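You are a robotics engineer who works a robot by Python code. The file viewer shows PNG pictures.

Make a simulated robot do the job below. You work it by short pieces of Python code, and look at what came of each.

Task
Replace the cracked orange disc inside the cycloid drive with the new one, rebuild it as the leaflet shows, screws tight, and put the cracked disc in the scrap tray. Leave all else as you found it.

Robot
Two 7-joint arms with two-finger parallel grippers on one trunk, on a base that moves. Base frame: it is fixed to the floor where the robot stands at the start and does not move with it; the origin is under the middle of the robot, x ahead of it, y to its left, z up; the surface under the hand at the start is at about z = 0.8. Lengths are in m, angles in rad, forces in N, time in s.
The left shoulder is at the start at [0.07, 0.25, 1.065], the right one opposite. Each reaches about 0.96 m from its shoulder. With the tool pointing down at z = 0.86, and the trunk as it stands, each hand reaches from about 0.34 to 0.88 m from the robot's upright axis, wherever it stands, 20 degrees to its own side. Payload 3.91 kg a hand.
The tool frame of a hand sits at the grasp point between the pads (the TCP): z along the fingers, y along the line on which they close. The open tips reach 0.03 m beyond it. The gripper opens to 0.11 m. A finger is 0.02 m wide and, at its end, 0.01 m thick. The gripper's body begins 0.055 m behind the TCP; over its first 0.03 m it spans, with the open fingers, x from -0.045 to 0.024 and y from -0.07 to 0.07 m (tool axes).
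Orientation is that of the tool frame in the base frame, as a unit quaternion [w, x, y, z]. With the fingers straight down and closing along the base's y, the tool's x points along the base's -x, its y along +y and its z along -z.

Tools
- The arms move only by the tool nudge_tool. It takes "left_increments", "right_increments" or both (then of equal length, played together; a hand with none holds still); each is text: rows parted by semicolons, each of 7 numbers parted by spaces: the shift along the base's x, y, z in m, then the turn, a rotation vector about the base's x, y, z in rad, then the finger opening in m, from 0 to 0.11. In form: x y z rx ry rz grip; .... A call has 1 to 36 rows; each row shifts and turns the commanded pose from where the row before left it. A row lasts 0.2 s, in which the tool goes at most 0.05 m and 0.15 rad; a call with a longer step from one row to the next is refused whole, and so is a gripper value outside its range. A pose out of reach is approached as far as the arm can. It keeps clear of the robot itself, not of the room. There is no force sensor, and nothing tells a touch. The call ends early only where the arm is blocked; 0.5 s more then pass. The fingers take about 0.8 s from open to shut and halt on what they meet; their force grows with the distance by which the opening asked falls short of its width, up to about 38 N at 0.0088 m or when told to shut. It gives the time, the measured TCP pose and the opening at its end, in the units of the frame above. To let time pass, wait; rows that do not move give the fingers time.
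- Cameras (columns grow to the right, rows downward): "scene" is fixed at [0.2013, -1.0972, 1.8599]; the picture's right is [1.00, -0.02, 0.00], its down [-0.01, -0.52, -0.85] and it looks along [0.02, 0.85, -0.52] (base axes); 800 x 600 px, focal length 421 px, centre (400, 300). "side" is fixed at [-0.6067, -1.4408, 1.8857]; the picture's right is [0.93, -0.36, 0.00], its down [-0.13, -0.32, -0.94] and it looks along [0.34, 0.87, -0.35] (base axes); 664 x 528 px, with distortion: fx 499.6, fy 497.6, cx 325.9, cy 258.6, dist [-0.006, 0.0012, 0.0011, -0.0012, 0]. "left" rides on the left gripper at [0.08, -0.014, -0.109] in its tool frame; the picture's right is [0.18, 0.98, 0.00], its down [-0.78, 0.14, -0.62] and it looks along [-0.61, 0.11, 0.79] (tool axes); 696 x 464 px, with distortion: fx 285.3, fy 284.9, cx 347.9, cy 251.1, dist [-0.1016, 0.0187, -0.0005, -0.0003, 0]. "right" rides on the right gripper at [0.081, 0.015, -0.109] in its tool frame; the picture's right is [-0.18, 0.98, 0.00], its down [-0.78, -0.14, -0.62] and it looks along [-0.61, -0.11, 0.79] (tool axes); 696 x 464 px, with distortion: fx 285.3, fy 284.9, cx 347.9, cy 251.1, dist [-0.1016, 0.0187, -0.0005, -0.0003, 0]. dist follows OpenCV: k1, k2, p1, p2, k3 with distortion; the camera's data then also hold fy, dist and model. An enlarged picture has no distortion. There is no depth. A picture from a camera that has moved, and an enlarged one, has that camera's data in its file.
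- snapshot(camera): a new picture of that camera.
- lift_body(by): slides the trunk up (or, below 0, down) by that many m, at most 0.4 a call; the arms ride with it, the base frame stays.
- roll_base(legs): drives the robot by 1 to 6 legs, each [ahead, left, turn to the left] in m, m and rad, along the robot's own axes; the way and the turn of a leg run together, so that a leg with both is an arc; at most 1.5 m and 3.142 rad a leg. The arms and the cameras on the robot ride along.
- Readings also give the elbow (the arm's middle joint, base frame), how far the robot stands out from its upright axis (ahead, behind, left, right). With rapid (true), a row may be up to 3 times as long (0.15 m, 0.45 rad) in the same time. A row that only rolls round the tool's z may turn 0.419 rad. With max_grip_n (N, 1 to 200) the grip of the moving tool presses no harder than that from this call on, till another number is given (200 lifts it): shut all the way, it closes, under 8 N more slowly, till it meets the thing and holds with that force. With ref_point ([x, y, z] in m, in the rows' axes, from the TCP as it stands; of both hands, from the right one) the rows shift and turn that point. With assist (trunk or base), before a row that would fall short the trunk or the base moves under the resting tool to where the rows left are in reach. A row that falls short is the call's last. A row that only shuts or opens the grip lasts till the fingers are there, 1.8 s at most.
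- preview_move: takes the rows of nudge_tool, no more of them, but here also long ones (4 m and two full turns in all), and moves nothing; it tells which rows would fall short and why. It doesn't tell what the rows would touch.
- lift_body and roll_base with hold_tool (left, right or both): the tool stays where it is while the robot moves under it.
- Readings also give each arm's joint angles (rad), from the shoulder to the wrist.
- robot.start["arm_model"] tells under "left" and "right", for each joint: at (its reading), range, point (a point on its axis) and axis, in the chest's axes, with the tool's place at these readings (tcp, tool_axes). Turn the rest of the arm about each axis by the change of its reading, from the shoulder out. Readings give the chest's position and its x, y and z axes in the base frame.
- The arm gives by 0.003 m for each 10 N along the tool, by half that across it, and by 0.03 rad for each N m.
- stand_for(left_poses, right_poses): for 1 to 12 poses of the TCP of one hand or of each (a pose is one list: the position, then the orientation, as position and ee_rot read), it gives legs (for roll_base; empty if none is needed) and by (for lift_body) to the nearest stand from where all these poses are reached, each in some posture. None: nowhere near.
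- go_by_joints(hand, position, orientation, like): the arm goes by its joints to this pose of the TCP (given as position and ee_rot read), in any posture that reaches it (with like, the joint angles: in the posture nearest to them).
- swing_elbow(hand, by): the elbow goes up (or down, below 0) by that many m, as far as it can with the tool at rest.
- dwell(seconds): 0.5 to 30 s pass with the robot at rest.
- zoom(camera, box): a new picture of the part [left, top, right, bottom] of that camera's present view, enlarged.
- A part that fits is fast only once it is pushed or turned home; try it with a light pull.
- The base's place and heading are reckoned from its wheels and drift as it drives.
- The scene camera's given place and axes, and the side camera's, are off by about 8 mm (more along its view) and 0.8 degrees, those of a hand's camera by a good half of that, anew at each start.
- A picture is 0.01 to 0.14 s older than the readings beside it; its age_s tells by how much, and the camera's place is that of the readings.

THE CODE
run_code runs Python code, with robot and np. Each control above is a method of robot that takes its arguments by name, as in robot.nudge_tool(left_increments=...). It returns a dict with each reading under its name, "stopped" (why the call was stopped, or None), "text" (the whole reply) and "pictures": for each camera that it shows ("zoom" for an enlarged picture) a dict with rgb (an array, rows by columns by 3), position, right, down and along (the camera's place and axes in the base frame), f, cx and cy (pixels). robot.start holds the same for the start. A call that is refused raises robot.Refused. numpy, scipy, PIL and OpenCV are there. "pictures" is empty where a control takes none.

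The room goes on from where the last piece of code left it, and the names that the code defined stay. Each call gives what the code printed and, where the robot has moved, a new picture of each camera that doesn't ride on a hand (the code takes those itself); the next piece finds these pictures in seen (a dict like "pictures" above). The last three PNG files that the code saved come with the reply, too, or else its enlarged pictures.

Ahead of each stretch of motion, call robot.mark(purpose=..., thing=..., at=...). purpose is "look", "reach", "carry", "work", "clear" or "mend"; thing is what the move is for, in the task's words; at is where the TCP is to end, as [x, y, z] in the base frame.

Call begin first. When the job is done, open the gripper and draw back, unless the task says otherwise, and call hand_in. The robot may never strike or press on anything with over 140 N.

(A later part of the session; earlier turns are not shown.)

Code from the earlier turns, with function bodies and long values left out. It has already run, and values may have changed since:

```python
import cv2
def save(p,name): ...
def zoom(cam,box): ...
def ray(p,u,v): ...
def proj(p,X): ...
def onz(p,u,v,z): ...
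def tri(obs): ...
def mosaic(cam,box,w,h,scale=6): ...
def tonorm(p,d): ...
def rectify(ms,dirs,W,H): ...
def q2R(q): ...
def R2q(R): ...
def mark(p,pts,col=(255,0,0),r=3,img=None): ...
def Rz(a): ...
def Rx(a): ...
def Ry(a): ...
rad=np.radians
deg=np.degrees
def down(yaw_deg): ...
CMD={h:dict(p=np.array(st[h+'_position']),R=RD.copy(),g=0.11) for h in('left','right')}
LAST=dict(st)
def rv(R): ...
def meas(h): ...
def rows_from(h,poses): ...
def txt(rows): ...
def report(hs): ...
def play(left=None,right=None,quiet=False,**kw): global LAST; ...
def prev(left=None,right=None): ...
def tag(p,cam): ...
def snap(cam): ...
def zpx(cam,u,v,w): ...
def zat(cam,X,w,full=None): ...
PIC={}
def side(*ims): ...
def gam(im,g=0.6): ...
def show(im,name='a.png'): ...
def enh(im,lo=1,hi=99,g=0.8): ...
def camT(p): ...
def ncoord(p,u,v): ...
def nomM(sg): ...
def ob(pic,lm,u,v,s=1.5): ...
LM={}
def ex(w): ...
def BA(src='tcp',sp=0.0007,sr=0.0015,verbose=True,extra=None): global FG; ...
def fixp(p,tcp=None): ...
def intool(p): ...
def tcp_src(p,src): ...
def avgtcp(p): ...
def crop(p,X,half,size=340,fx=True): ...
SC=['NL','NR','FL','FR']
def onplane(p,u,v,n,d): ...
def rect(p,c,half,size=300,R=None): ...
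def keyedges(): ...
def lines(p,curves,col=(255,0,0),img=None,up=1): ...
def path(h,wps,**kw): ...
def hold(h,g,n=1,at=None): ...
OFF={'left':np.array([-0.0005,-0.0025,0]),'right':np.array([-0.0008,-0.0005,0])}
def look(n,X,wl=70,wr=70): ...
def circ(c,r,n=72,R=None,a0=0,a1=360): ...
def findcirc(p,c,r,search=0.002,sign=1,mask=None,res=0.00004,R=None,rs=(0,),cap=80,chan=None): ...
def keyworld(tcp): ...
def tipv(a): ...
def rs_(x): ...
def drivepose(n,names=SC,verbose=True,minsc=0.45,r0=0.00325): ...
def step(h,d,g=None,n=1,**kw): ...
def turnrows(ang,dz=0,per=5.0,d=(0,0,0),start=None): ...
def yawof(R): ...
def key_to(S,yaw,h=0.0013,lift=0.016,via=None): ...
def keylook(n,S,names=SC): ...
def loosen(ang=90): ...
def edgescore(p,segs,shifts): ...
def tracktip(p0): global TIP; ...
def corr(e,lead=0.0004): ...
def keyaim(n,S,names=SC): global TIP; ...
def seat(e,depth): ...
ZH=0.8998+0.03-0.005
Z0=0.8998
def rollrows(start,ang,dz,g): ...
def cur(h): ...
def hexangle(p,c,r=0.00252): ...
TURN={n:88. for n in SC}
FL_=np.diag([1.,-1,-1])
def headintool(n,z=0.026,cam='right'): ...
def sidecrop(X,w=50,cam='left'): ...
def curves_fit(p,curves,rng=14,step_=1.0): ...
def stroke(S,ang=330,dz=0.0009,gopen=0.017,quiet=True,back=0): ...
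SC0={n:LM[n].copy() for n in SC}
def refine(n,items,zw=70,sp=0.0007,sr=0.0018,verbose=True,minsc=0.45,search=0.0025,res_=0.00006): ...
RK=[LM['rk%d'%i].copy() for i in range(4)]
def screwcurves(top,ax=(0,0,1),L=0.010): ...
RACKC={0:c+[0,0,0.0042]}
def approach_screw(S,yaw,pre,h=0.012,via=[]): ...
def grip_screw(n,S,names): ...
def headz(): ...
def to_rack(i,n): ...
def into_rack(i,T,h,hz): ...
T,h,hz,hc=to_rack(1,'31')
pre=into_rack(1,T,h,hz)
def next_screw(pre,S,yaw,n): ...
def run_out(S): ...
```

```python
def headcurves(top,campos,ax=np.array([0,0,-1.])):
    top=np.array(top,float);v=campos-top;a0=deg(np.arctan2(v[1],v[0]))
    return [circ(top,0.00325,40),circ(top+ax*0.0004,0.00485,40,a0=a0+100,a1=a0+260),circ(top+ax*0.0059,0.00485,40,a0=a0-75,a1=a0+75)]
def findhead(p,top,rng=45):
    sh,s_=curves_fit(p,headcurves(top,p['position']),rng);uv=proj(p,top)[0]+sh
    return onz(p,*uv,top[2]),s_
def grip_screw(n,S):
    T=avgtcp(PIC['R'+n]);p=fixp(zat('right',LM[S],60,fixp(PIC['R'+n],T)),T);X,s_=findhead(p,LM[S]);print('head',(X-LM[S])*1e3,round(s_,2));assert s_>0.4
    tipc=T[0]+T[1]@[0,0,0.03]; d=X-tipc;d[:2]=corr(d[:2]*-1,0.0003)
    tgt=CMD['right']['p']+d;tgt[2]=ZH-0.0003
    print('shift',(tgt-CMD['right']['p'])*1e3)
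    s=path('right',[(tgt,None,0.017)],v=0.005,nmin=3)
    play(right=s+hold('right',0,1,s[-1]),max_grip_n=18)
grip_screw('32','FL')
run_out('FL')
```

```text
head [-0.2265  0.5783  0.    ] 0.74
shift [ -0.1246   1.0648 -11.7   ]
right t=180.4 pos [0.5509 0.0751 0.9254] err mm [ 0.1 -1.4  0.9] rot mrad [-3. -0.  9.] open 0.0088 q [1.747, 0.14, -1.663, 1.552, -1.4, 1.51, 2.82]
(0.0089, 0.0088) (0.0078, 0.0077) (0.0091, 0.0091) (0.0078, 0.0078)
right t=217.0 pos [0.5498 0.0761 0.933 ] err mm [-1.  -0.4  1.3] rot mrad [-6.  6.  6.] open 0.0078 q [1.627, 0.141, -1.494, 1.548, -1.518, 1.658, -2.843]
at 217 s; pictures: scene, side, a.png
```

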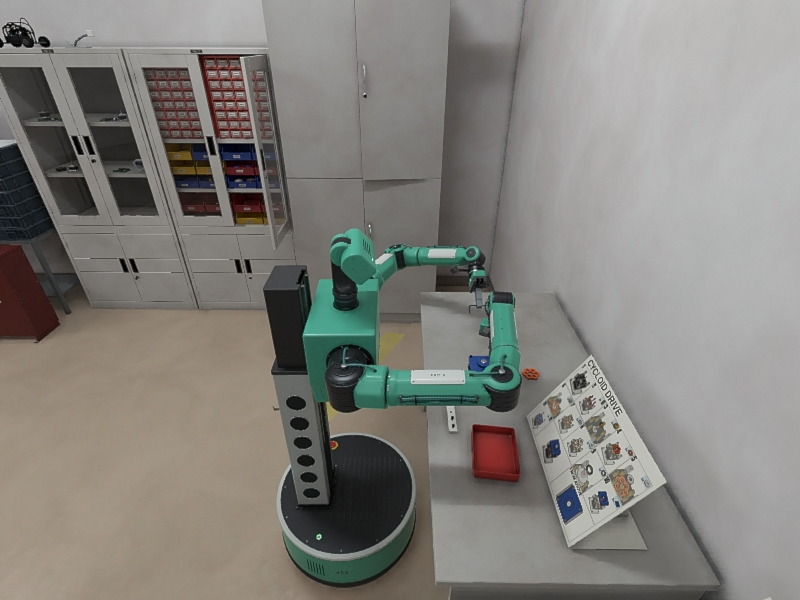

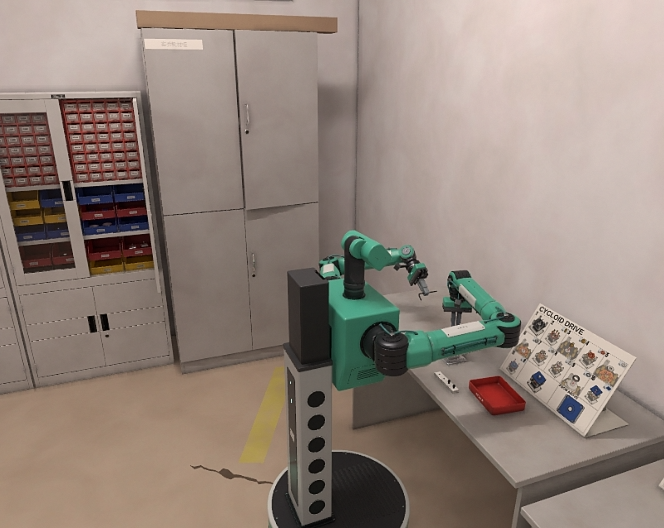

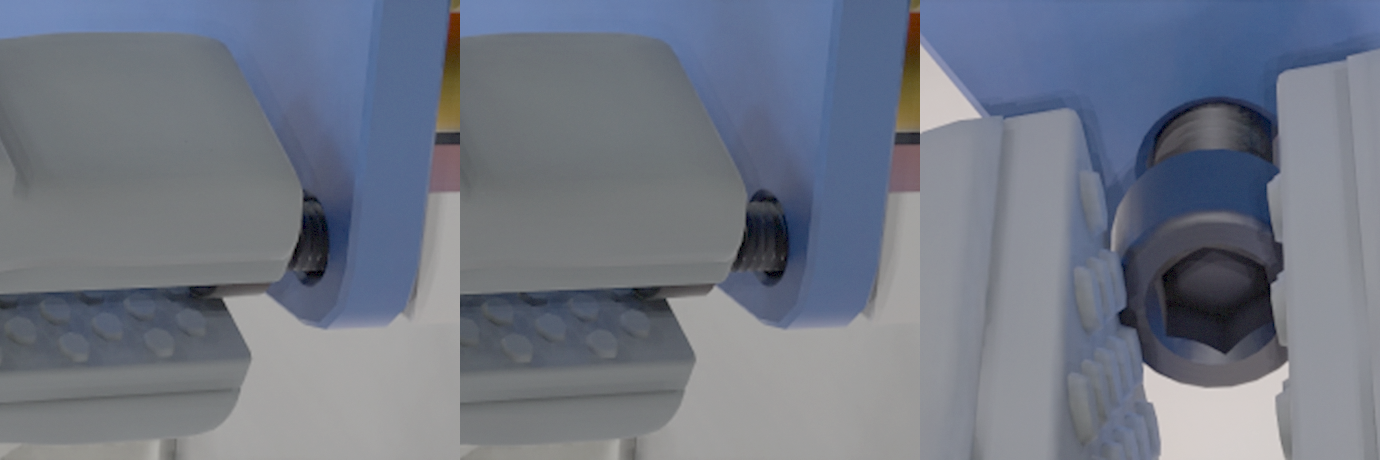

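```python
def headz():
    p=intool(zpx('right',345,218,50));top=np.array([0,0,0.0265]);a0=deg(np.arctan2(p['position'][1],p['position'][0]))
    cs=[circ(top,0.00325,40),circ(top+[0,0,0.0004],0.00485,40,a0=a0+125,a1=a0+235),circ(top+[0,0,0.0059],0.00485,40,a0=a0-55,a1=a0+45)]
    sh,s_=curves_fit(p,cs,45);uv=proj(p,top)[0]+sh
    d=ray(p,*uv); X=p['position']+d*(0-p['position'][0])/d[0]; return X,s_,p,onplane(p,*uv,[0,0,1],top[2])
OFF['right']=np.array([-0.0007,-0.0007,0.0007])
T,h,hz,hc=to_rack(2,'33')
h=T[1].T@((hc+RK[2])/2-T[0]); assert np.hypot(*h[:2])<0.003 and abs(hc-RK[2]).max()<0.001
pre=into_rack(2,T,h,hz)
next_screw(pre,'NL',-250,'34')
```

```text
head in hand [ 0.     -0.0846 26.8444] 0.61
right t=222.2 pos [ 0.3871 -0.1031  0.8626] err mm [ 0.4 -1.2  2.3] rot mrad [-4.  7.  6.] open 0.0078 q [1.593, 0.642, -1.663, 2.313, -1.607, 1.501, 0.093]
[-0.41  0.8 ] 0.88; res [0.1 0.1] vs cmd [ 0.71 -2.13  2.21] [-2.8  6.7  6.8]
hole in tool [ 1.5852 -1.0592 51.3623] local [0.107  0.1371 0.    ] 0.95
right t=223.6 pos [ 0.386  -0.1015  0.8511] err mm [ 0.  -1.   1.8] rot mrad [-1.  7. 11.] open 0.0078 q [1.574, 0.634, -1.679, 2.311, -1.637, 1.492, 0.098]
z err 2.2939763349657527
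right t=229.7 pos [0.4734 0.0771 0.9375] err mm [ 0.5 -1.3  1.4] rot mrad [3. 5. 6.] open 0.0197 q [1.82, 0.157, -1.686, 1.77, -1.342, 1.447, 2.8]
at 230 s; pictures: scene, side, b.png, a.png
```

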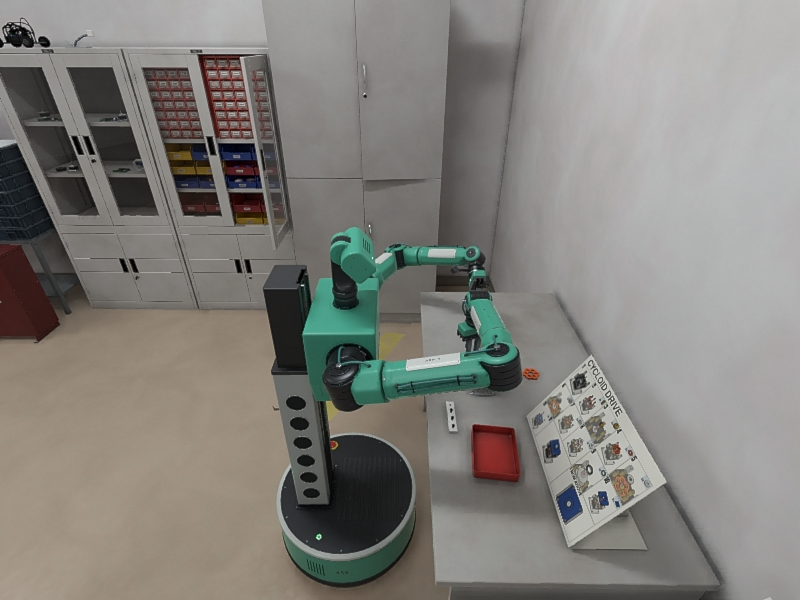

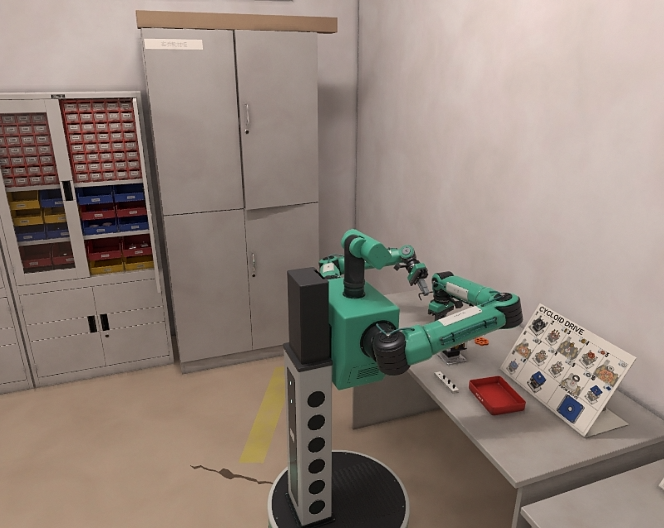

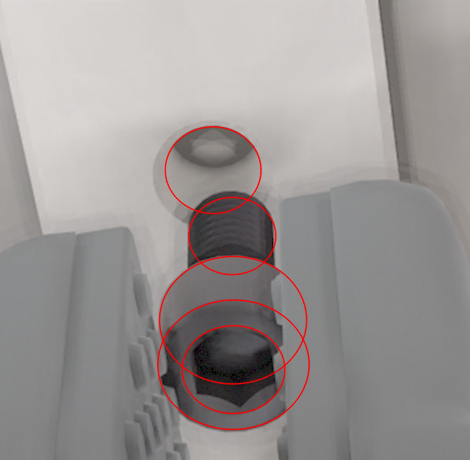

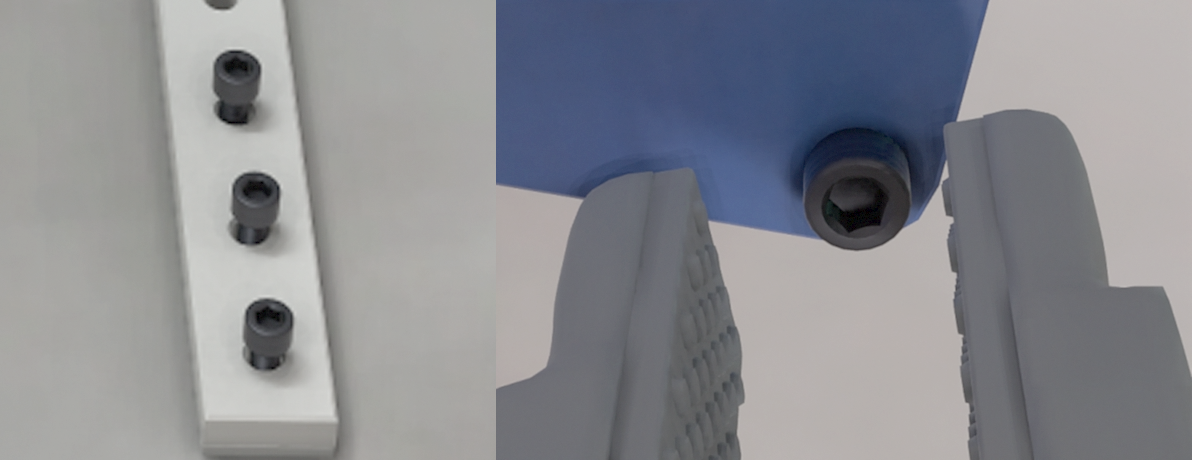

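```python
grip_screw('34','NL')
run_out('NL')
```

```text
head [-1.5105  0.8436  0.    ] 0.79
shift [ -1.6254   0.4738 -11.6   ]
right t=231.5 pos [0.4725 0.0775 0.9256] err mm [ 1.2 -1.3  1.1] rot mrad [-2.  1.  9.] open 0.0092 q [1.808, 0.155, -1.702, 1.78, -1.363, 1.433, 2.81]
(0.0077, 0.0076) (0.009, 0.0083) (0.008, 0.008) (0.0086, 0.0076)
right t=268.2 pos [0.4713 0.0782 0.9333] err mm [ 0.  -0.6  1.6] rot mrad [-3. -2. 10.] open 0.0076 q [1.627, 0.157, -1.478, 1.777, -1.501, 1.66, -2.834]
at 268 s; pictures: scene, side, a.png
```

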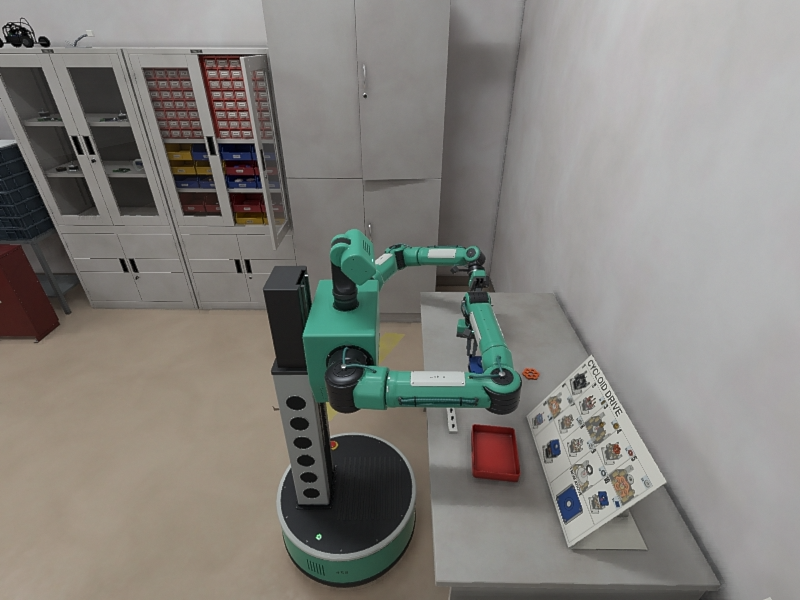

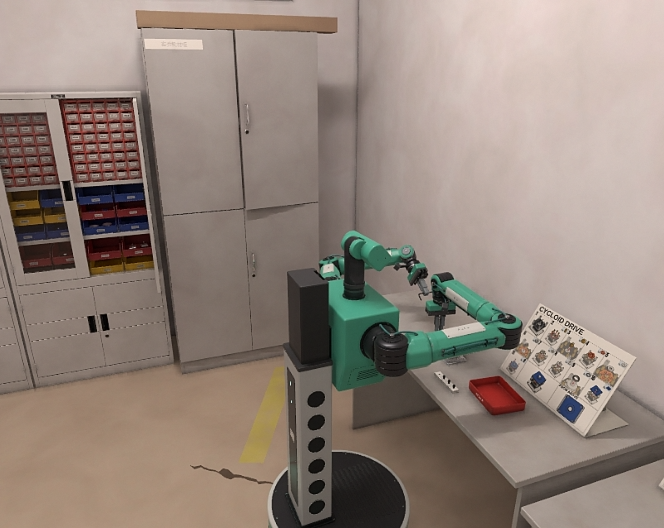

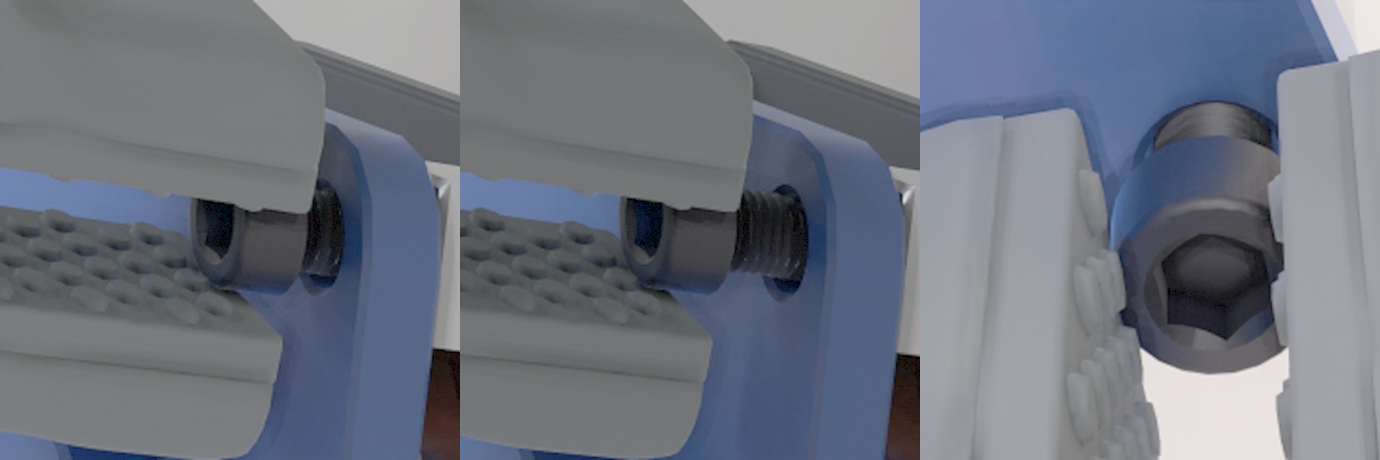

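```python
OFF['right']=np.array([0.0,-0.0011,0.0012])
T,h,hz,hc=to_rack(3,'35')
h=T[1].T@(hc-T[0]); assert np.hypot(*h[:2])<0.003 and abs(hc-RK[3]).max()<0.0015
pre=into_rack(3,T,h,hz)
CEN=np.mean([SC0[n] for n in SC],0);CEN[2]=0;print(CEN)
DYAW=deg(np.arctan2(*((SC0['FL']+SC0['FR']-SC0['NL']-SC0['NR'])[[1,0]])));print(DYAW)
robot.mark(purpose='clear',thing='screw',at=list(pre[-1][0]));play(right=pre,quiet=True)
tgt=CEN+[0,0,0.945]-OFF['right'];a=pre[-1][0]
s=path('right',[(a+[0.005,0.005,0.07],None,0.062),(tgt+[-0.05,-0.04,0.02],None,0.062),(tgt+[0,0,0.012],down(-90+DYAW),0.062),(tgt,None,0.062)],v=0.035)
robot.mark(purpose='reach',thing='cover',at=list(tgt-[0,0,0.02]));play(right=s)
look('36',CEN+[0,0,0.9],150,300)
show(np.vstack([side(gam(PIC['L36z']['rgb']),gam(PIC['R36z']['rgb']))]))
show(gam(zat('scene',(RK[1]+RK[2])/2,70,fixp(snap('scene')))['rgb'])[70:530,252:548],'c.png')
```

```text
head in hand [ 0.     -0.1227 28.0611] 0.64
right t=273.8 pos [ 0.3886 -0.0705  0.8615] err mm [ 1.6 -0.8  0.9] rot mrad [-4.  4.  7.] open 0.0076 q [1.625, 0.539, -1.67, 2.269, -1.581, 1.489, 0.148]
hole in tool [ 0.6849 -0.6963 51.8813] local [-0.2986 -0.0432  0.    ] 0.94
right t=275.1 pos [ 0.388  -0.0703  0.8532] err mm [ 1.7 -0.9  2.8] rot mrad [-3.  3.  8.] open 0.0076 q [1.609, 0.538, -1.684, 2.269, -1.606, 1.48, 0.152]
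z err 2.62387110826956
[0.51   0.0376 0.    ]
-1.6489839410276093
right t=278.6 pos [0.5106 0.0375 0.9449] err mm [ 0.6 -1.2  1.1] rot mrad [0. 6. 6.] open 0.0622 q [1.74, 0.257, -1.578, 1.742, -1.401, 1.574, -0.063]
at 279 s; pictures: scene, side, b.png, a.png, c.png
```

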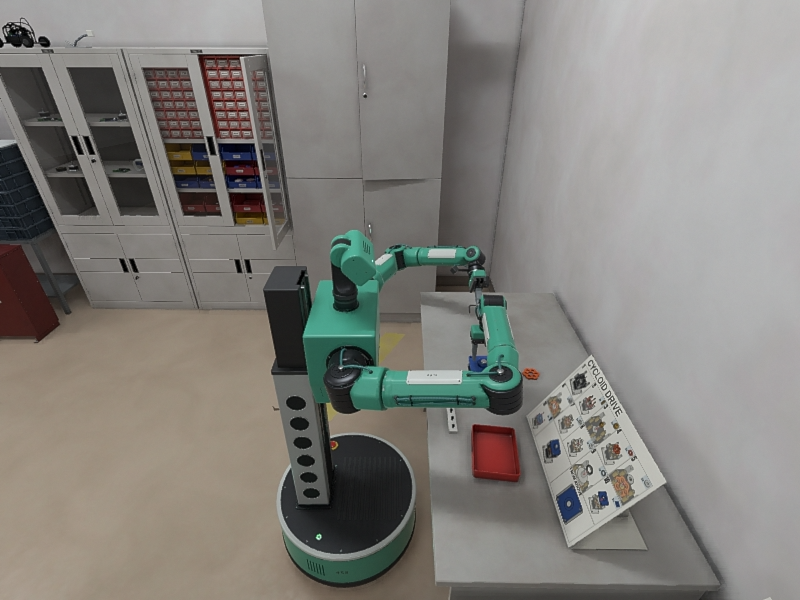

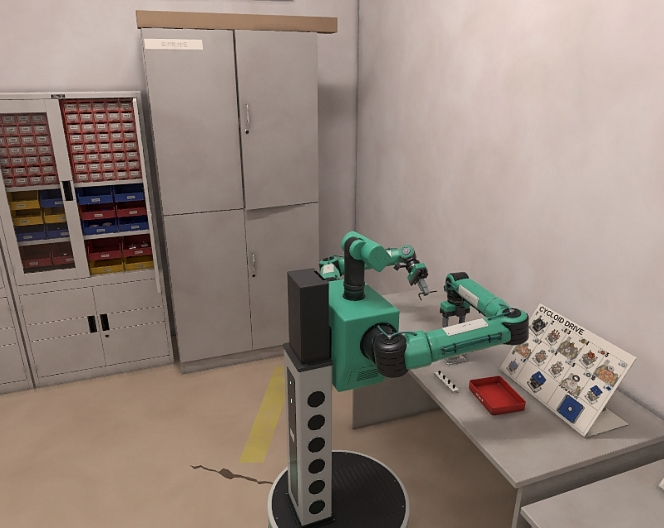

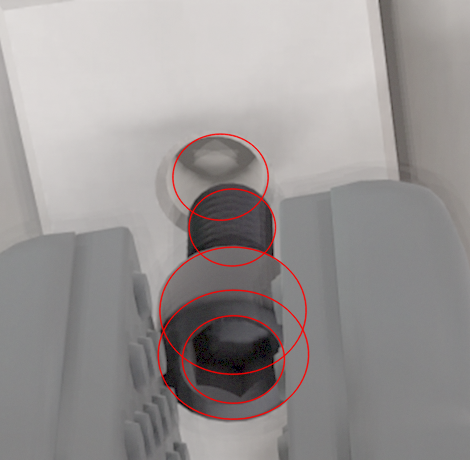

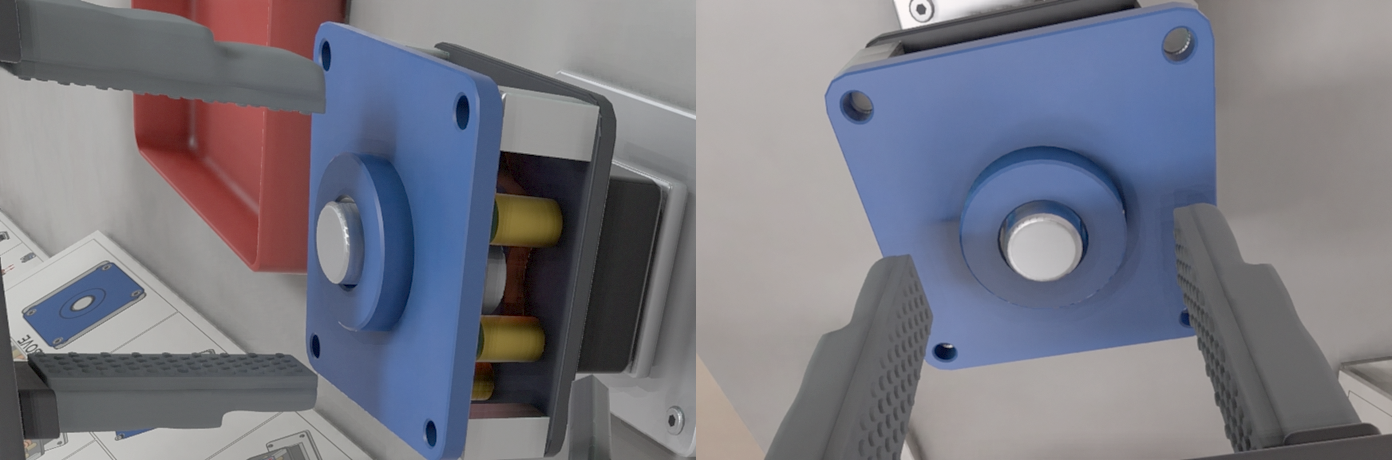

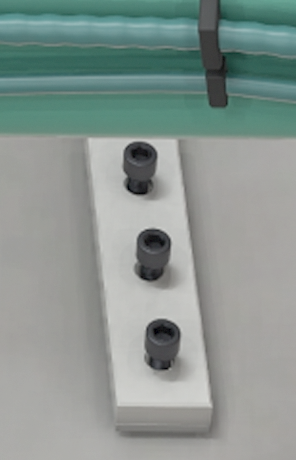

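```python
ZC=Z0-0.006
HOLE={n:np.array([*SC0[n][:2],ZC]) for n in SC}
p=fixp(PIC['R36z'])
for n in ('NL','FL'):
    z=zat('right',HOLE[n],60,fixp(PIC['R36']));print(findcirc(fixp(z),HOLE[n],0.004,0.002,sign=0,rs=np.arange(-8,5)*1e-4,res=0.00006))
T=refine('R36',[(HOLE[n],0.0041,0) for n in SC if n!='FR'],minsc=0.35)
tipc=T[0]+T[1]@[0,0,0.03];d=np.array([*CEN[:2],ZC+0.0015])-tipc;print(d*1e3)
d[:2]=corr(-d[:2],0.0003);tgt=CMD['right']['p']+d
s=path('right',[(tgt,None,0.054)],v=0.008)
play(right=s+hold('right',0,1,s[-1]),max_grip_n=25)
look('37',CEN+[0,0,0.9],150,300)
T=refine('R37',[(HOLE[n],0.0041,0) for n in SC if n!='FR'],minsc=0.35)
COVER=dict(cmd=cur('right'),T=T)
c=CMD['right']['p']
robot.mark(purpose='carry',thing='cover',at=[0.66,-0.02,0.838])
play(right=path('right',[(c+[0,0,0.012],None,0)],v=0.003))
look('38',CEN+[0,0,0.89],150,300)
show(np.vstack([side(gam(PIC['L37z']['rgb']),gam(PIC['R37z']['rgb'])),side(gam(PIC['L38z']['rgb']),gam(PIC['R38z']['rgb']))]))
```

```text
(array([0.4716, 0.0783, 0.8938]), np.float64(0.0042), np.float64(0.9760628987377522))
(array([0.5499, 0.0761, 0.8938]), np.float64(0.0042), np.float64(0.7578690847461402))
[-0.56  0.65] 0.85;[-0.71  0.02] 0.82;[-0.25  0.68] 0.65; res [-0.5  0.4  0.2 -1.3  0.3  0.3] vs cmd [ 0.85 -2.03  0.87] [3.  4.4 6.9]
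[ -0.7173   0.8399 -19.3739]
right t=280.5 pos [0.5105 0.0379 0.9266] err mm [ 0.9 -1.4  2.2] rot mrad [-4.  4.  6.] open 0.0431 q [1.716, 0.251, -1.599, 1.745, -1.429, 1.557, -0.058]
[-0.44  0.04] 0.79;[-0.47 -2.55] 0.28;[-0.19  0.68] 0.62; res [ 0.  -0.5 -0.   0.5] vs cmd [ 0.49 -1.9   1.63] [-4.   3.9 -0.9]
right t=281.9 pos [0.5117 0.0384 0.9371] err mm [ 2.1 -0.9  0.7] rot mrad [-6.  6.  6.] open 0.0431 q [1.731, 0.251, -1.585, 1.74, -1.412, 1.573, -0.061]
at 282 s; pictures: scene, side, a.png
```

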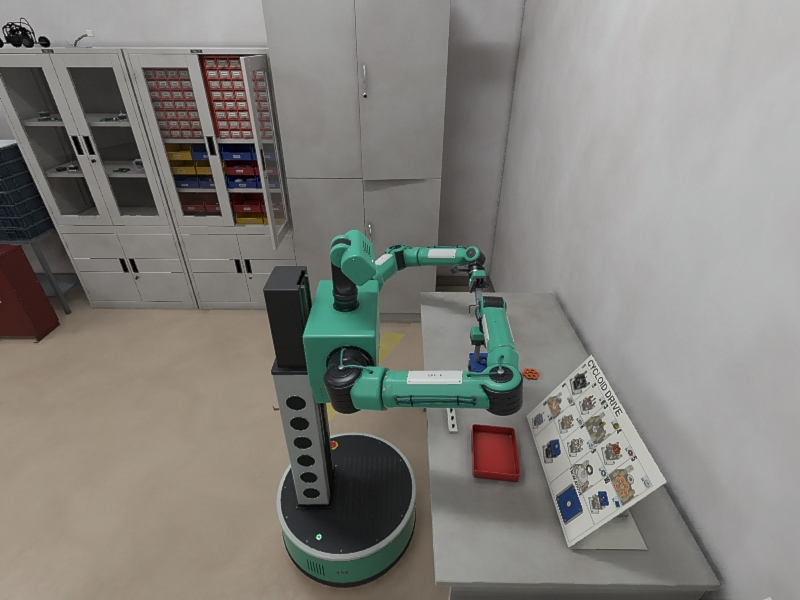

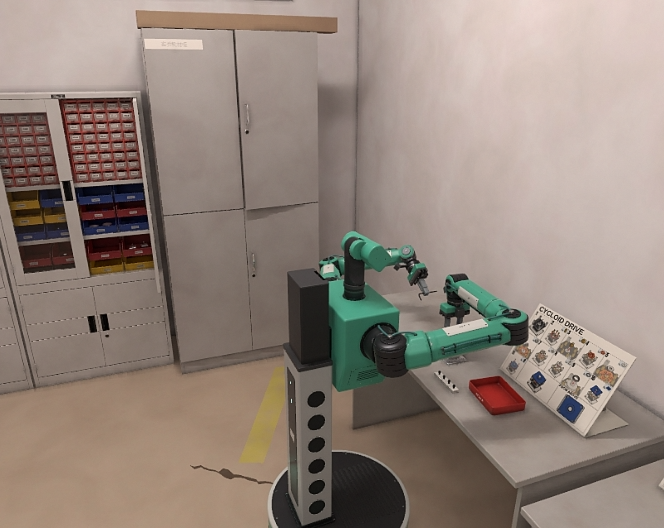

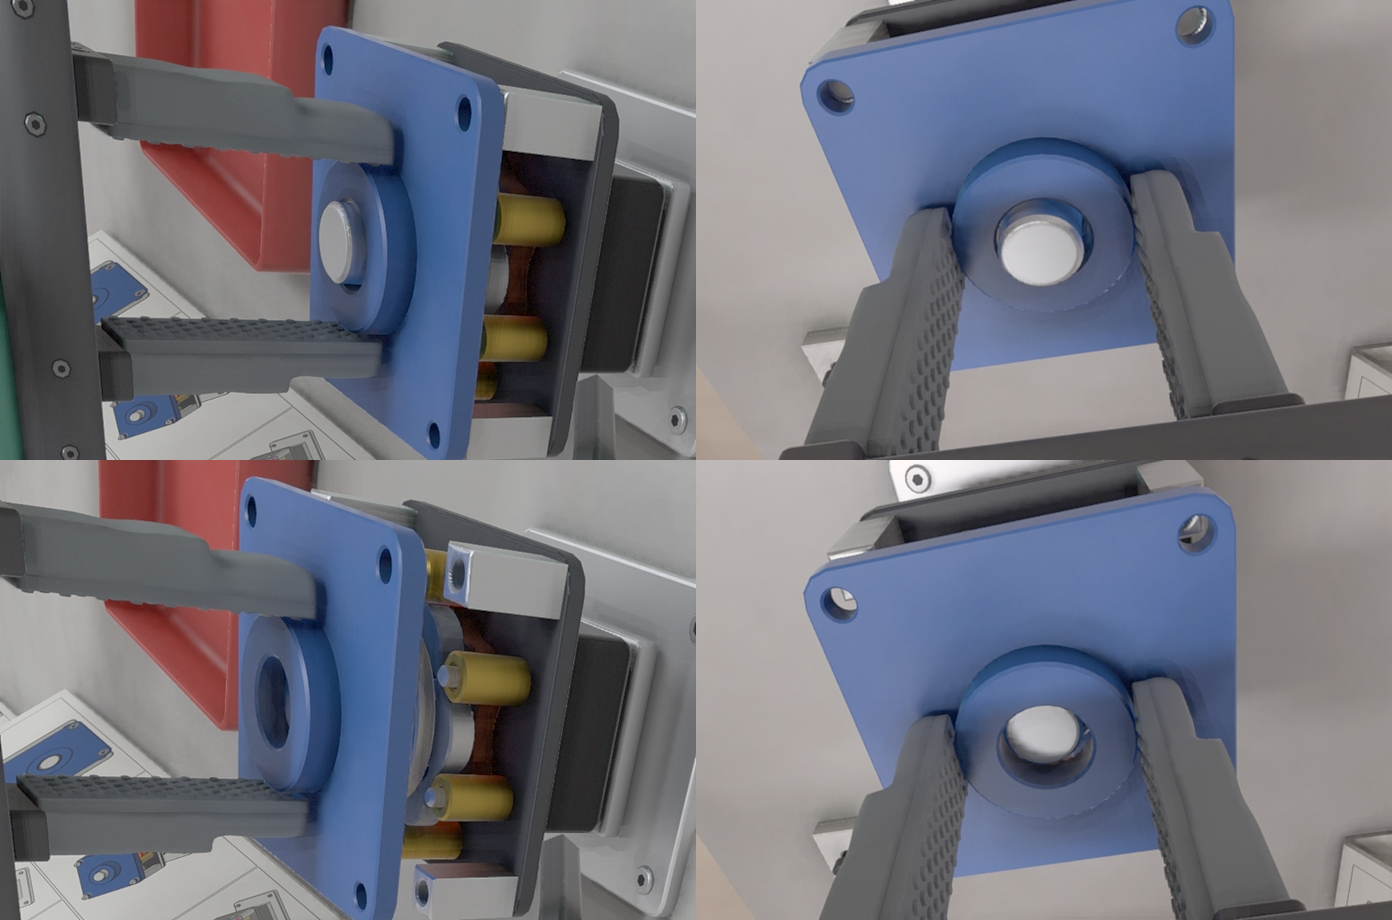

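```python
c=CMD['right']['p'];P_COV=np.array([0.66,-0.02,0.8378])
s=path('right',[(c+[0,0,0.02],None,0)],v=0.007,ease=False)
play(right=s,quiet=True)
PIC['L39']=f=snap('left');PIC['L39z']=z=zat('left',CEN+[0,0,0.89],150,fixp(f));show(gam(z['rgb']))
```

```text
at 283 s; pictures: scene, side, a.png
```

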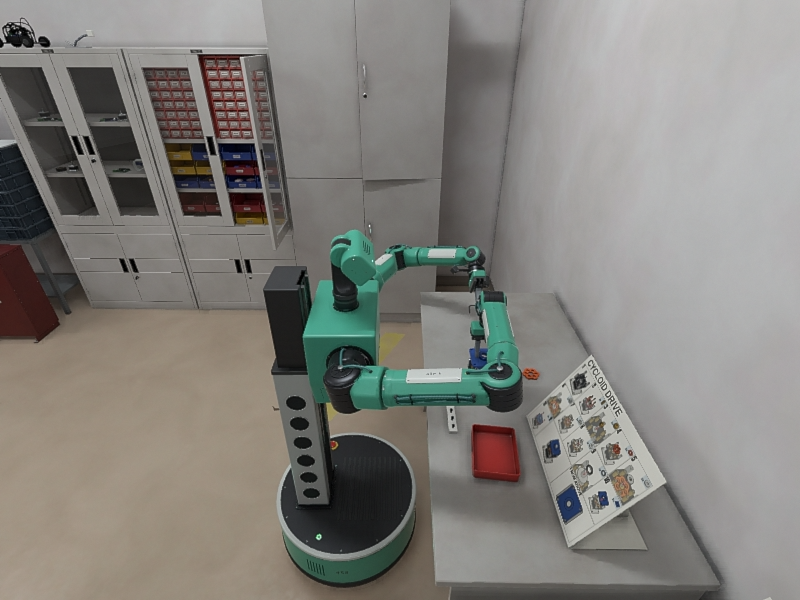

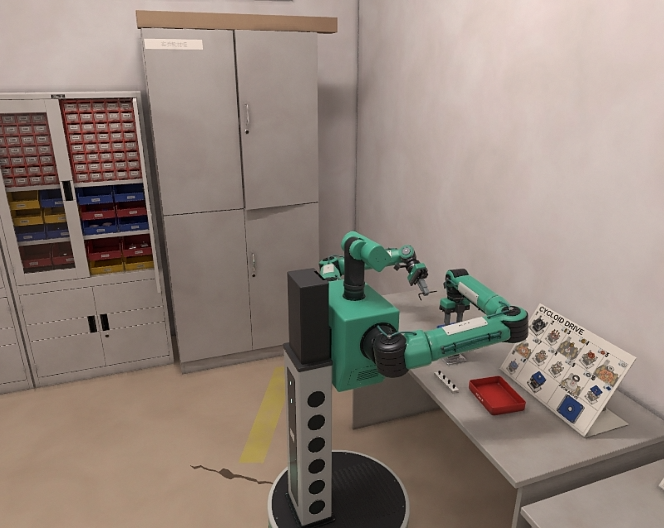

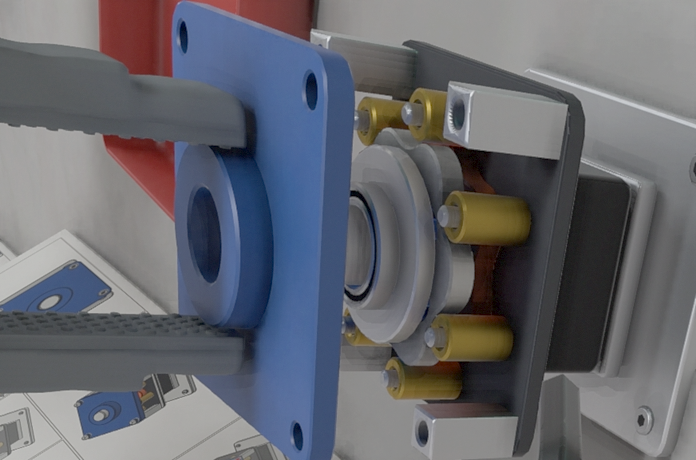

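```python
c=CMD['right']['p']
s=path('right',[(c+[0.01,-0.003,0.008],None,0),([0.655,-0.018,c[2]+0.005],None,0),(P_COV+[0,0,0.012],None,0)],v=0.035,blend=0.025)
s+=[(P_COV+[0,0,z],s[-1][1],0) for z in (0.006,0.002,0)]
play(right=s)
PIC['R40']=snap('right');print(avgtcp(PIC['R40'])[0]-P_COV)
COVER['set']=cur('right');COVER['pic']=zpx('right',345,190,330)
R=CMD['right']['R']
robot.mark(purpose='clear',thing='cover',at=list(P_COV+[0,0,0.03]))
play(right=[(P_COV,R,0.056),(P_COV+[0,0,0.008],R,0.056)],quiet=True)
tgt=CEN+[0,0,0.962]-OFF['right']
s=path('right',[(P_COV+[0,0,0.05],None,0.056),([0.62,-0.005,0.96],None,0.04),(tgt,None,0.04)],v=0.04)
robot.mark(purpose='reach',thing='output',at=list(tgt-[0,0,0.035]));play(right=s)
look('41',CEN+[0,0,0.88],130,260)
show(side(gam(PIC['L41z']['rgb']),gam(PIC['R41z']['rgb'])))
```

```text
right t=285.8 pos [ 0.659  -0.0208  0.8407] err mm [-1.  -0.8  2.9] rot mrad [ 6. -0.  6.] open 0.0431 q [1.571, 0.269, -1.667, 1.337, -1.548, 1.473, -0.482]
[-0.0009 -0.0007  0.0028]
right t=288.9 pos [0.5117 0.0383 0.9617] err mm [ 1.7 -0.4  0.9] rot mrad [-1. -1.  6.] open 0.0402 q [1.758, 0.253, -1.557, 1.73, -1.386, 1.6, -0.068]
at 289 s; pictures: scene, side, a.png
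```

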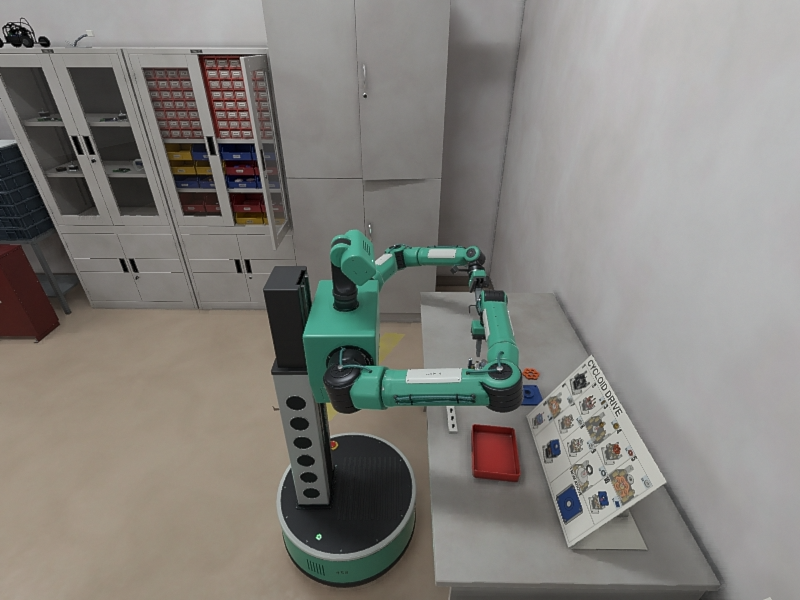

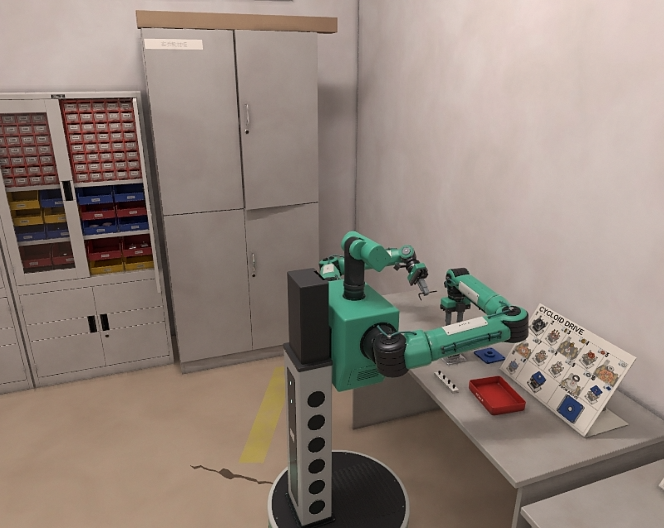

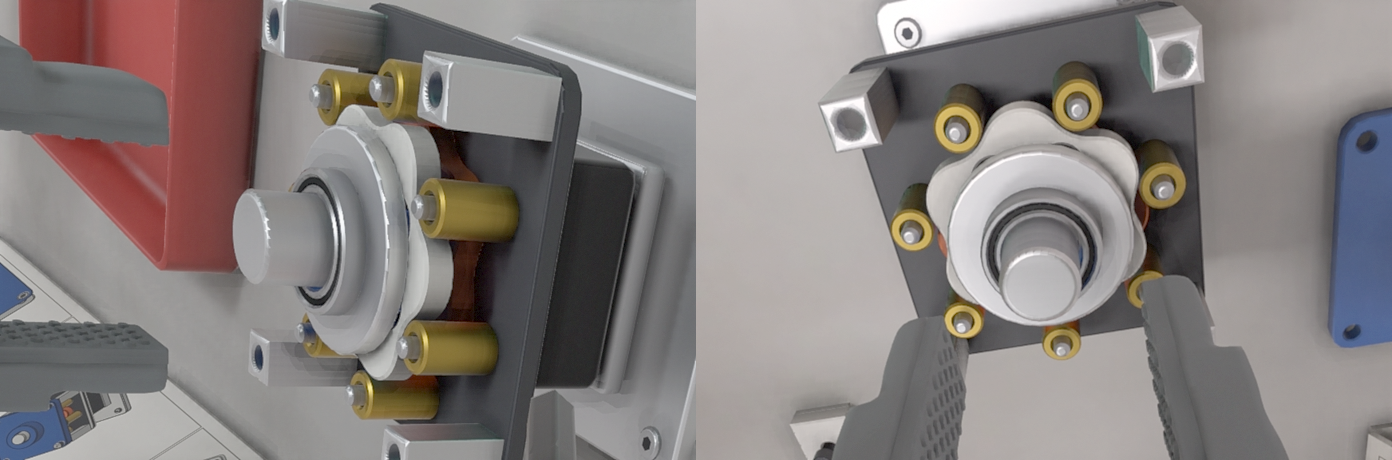

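```python
ZP=ZC-0.006
POST={n:np.array([*SC0[n][:2],ZP]) for n in SC}
for n in ('NL','FL'):
    z=zat('right',POST[n],60,fixp(PIC['R41']));PIC['R41'+n]=z;print(findcirc(fixp(z),POST[n],0.004,0.002,sign=0,rs=np.arange(-10,10)*1e-4,res=0.00006))
pr_,pl_=fixp(PIC['R41z']),fixp(PIC['L41z'])
for a,b in [((261,133),(420,207)),((381,110),(403,347)),((467,188),(353,393)),((215,235),(375,88)),((266,326),(313,95)),((344,286),(251,237)),((155,126),(435,87)),((480,60),(400,452))]:
    X,e=tri([(pr_,*a),(pl_,*b)]);d=X-CEN;print(X,'r %.1f a %.1f'%(np.hypot(*d[:2])*1e3,deg(np.arctan2(d[1],d[0]))),round(e[0]*1e3,2))
PIC['R41y']=zat('right',CEN+[0,0,0.88],170,fixp(PIC['R41']));PIC['L41y']=zat('left',CEN+[0,0,0.88],85,fixp(PIC['L41']))
show(side(gam(PIC['L41y']['rgb'],0.8),gam(PIC['R41y']['rgb'],0.8)));show(np.hstack([gam(PIC['R41NL']['rgb'],0.8),gam(PIC['R41FL']['rgb'],0.8)])[::2,::2],'b.png')
```

```text
(array([0.4717, 0.0788, 0.8878]), np.float64(0.004), np.float64(0.6650883378079472))
(array([0.5492, 0.0766, 0.8878]), np.float64(0.0035), np.float64(0.6371438192523027))
[0.4954 0.07   0.8813] r 35.6 a 114.3 0.45
[0.5255 0.0693 0.8818] r 35.2 a 63.9 0.59
[0.5435 0.0454 0.8811] r 34.4 a 13.2 0.27
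[0.4759 0.0475 0.8825] r 35.5 a 163.9 0.3
[0.4817 0.018  0.883 ] r 34.5 a -145.3 0.36
[0.5097 0.0384 0.9083] r 0.9 a 115.2 0.52
[0.4715 0.0779 0.8852] r 55.7 a 133.7 0.35
[0.5492 0.0754 0.8834] r 54.5 a 44.0 0.1
at 289 s; pictures: a.png, b.png
```

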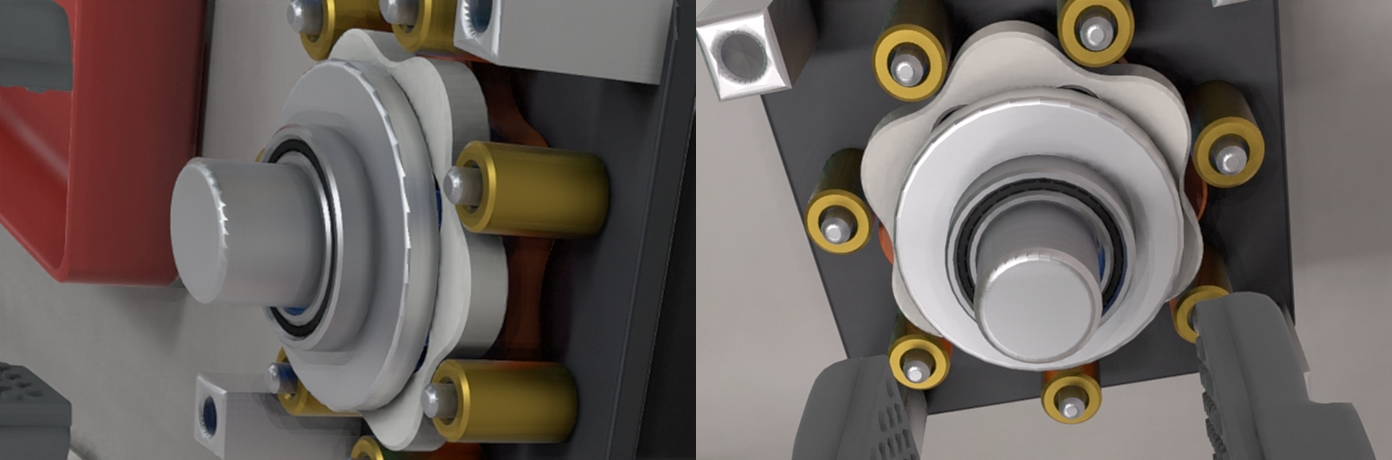

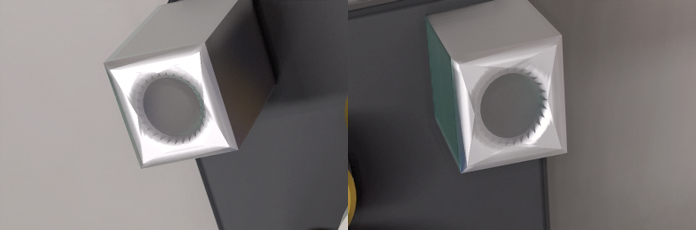

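```python
PA=DYAW-90+np.arange(7)*360/7
def pin(k,z,Rr=0.035): return CEN+[Rr*np.cos(rad(PA[k])),Rr*np.sin(rad(PA[k])),z]
# roller rims in both cameras
def yel(im): return (im[...,0]+im[...,1]-2*im[...,2])/20.
PR={}
for k in range(7):
    z=zat('right',pin(k,0.879),60,fixp(PIC['R41']));PIC['R41p%d'%k]=z
    c,r,s_=findcirc(fixp(z),pin(k,0.879),0.003,0.002,sign=1,rs=np.arange(-4,6)*1e-4,res=0.00006,chan=yel);PR[k]=(c,r,s_);print(k,(c-pin(k,0.879))*1e3,r,round(s_,2))
ims=[]
for k in (3,4):
    z=zat('left',pin(k,0.872),45,fixp(PIC['L41']));PIC['L41p%d'%k]=z
    ims.append(lines(fixp(z),[circ(pin(k,zz),rr_) for zz,rr_ in((0.879,0.0055),(0.860,0.0055),(0.8825,0.002))]))
show(np.vstack([side(*ims),side(*[lines(fixp(PIC['R41p%d'%k]),[circ(PR[k][0],rr_) for rr_ in(0.0055,PR[k][1])]) for k in (3,4)])]))
```

```text
0 [-1.403  -1.4328  0.    ] 0.0026 0.71
1 [-1.0299  0.5672  0.    ] 0.0035 0.46
2 [-0.9851  0.4776  0.    ] 0.0035 0.86
3 [-0.9403  0.5821  0.    ] 0.0035 0.98
4 [-0.9254  0.597   0.    ] 0.0035 0.99
5 [-0.9851  0.5522  0.    ] 0.0035 0.84
6 [-1.0299  0.5075  0.    ] 0.0035 0.7
at 289 s; pictures: a.png
```

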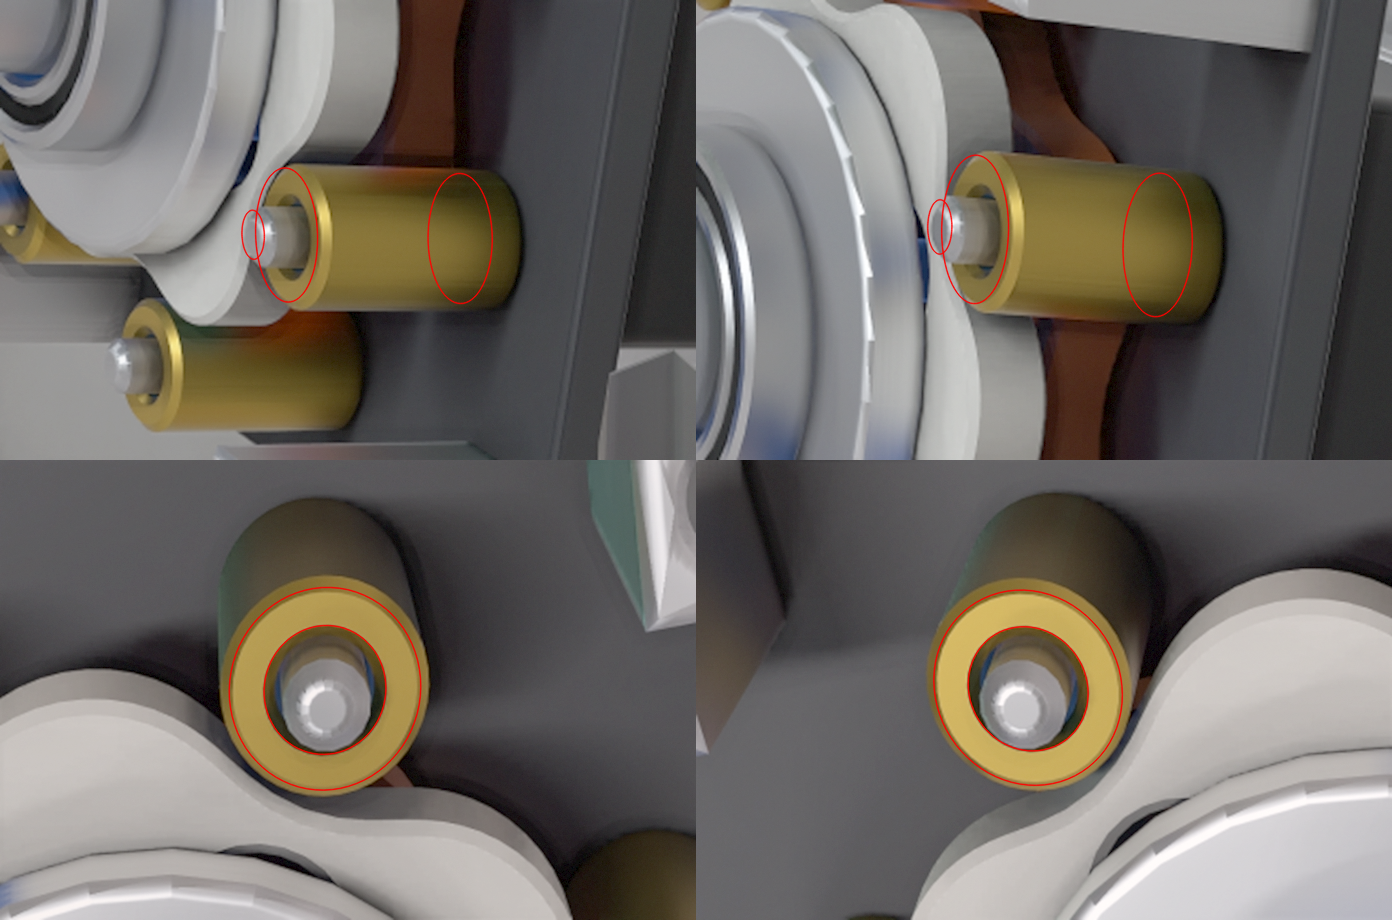

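```python
def cyc(e=0.003,r=0.0063,R_=0.035,n=360):
    t=np.linspace(0,2*np.pi,n+1)
    P=np.stack([R_*np.cos(t)-e*np.cos(7*t),R_*np.sin(t)-e*np.sin(7*t)],1)
    D=np.stack([-R_*np.sin(t)+7*e*np.sin(7*t),R_*np.cos(t)-7*e*np.cos(7*t)],1);N=np.stack([D[:,1],-D[:,0]],1);N/=np.linalg.norm(N,axis=1)[:,None]
    return P-r*N   # a valley lies at angle 0
def disc(c,ang,z,e=0.003,r=0.0063,n=360):
    P=cyc(e,r,n=n);return np.c_[P,0*P[:,0]]@Rz(rad(ang)).T+[c[0],c[1],z]
def overlay_rect(p,c,half,size,curves,g=0.8,col=(255,0,0)):
    im=gam(rect(p,c,half,size),g);s=size/(2*half)
    for cu in curves:
        cu=np.array(cu);v=cu-p['position'];q=p['position']+v*((c[2]-p['position'][2])/v[:,2:3])-c
        uv=np.stack([(size-1)/2-q[:,1]*s,(size-1)/2-q[:,0]*s],1);cv2.polylines(im,[np.round(uv*16).astype(np.int32)],False,col,1,cv2.LINE_AA,4)
    return im
T=refine('R41',[(pin(k,0.879),0.0035,1) for k in (2,3,4,5,6)],zw=60)
ND=np.array([0.7115,0.089,0.8085])
ND=onz(fixp(PIC['L6n']),343,258,0.8085);print(ND)
a=overlay_rect(fixp(PIC['L6n']),ND,0.04,700,[circ(ND,x) for x in(0.009,0.026,0.032)])
b=overlay_rect(fixp(PIC['R41y']),CEN+[0,0,0.879],0.045,700,[circ(pin(k,0.879),0.006) for k in range(7)])
show(side(a,b))
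```

```text
[-1.    0.52] 0.65;[-0.95  0.53] 0.91;[-0.97  0.55] 0.96;[-1.    0.53] 0.78;[-1.03  0.49] 0.64; res [ 0.4 -0.  -0.2  0.1 -0.1  0.2 -0.   0.   0.1 -0.3] vs cmd [ 2.18 -1.29  1.74] [ 0.5 -0.9  6.9]
[0.7019 0.085  0.8085]
at 289 s; pictures: a.png
```

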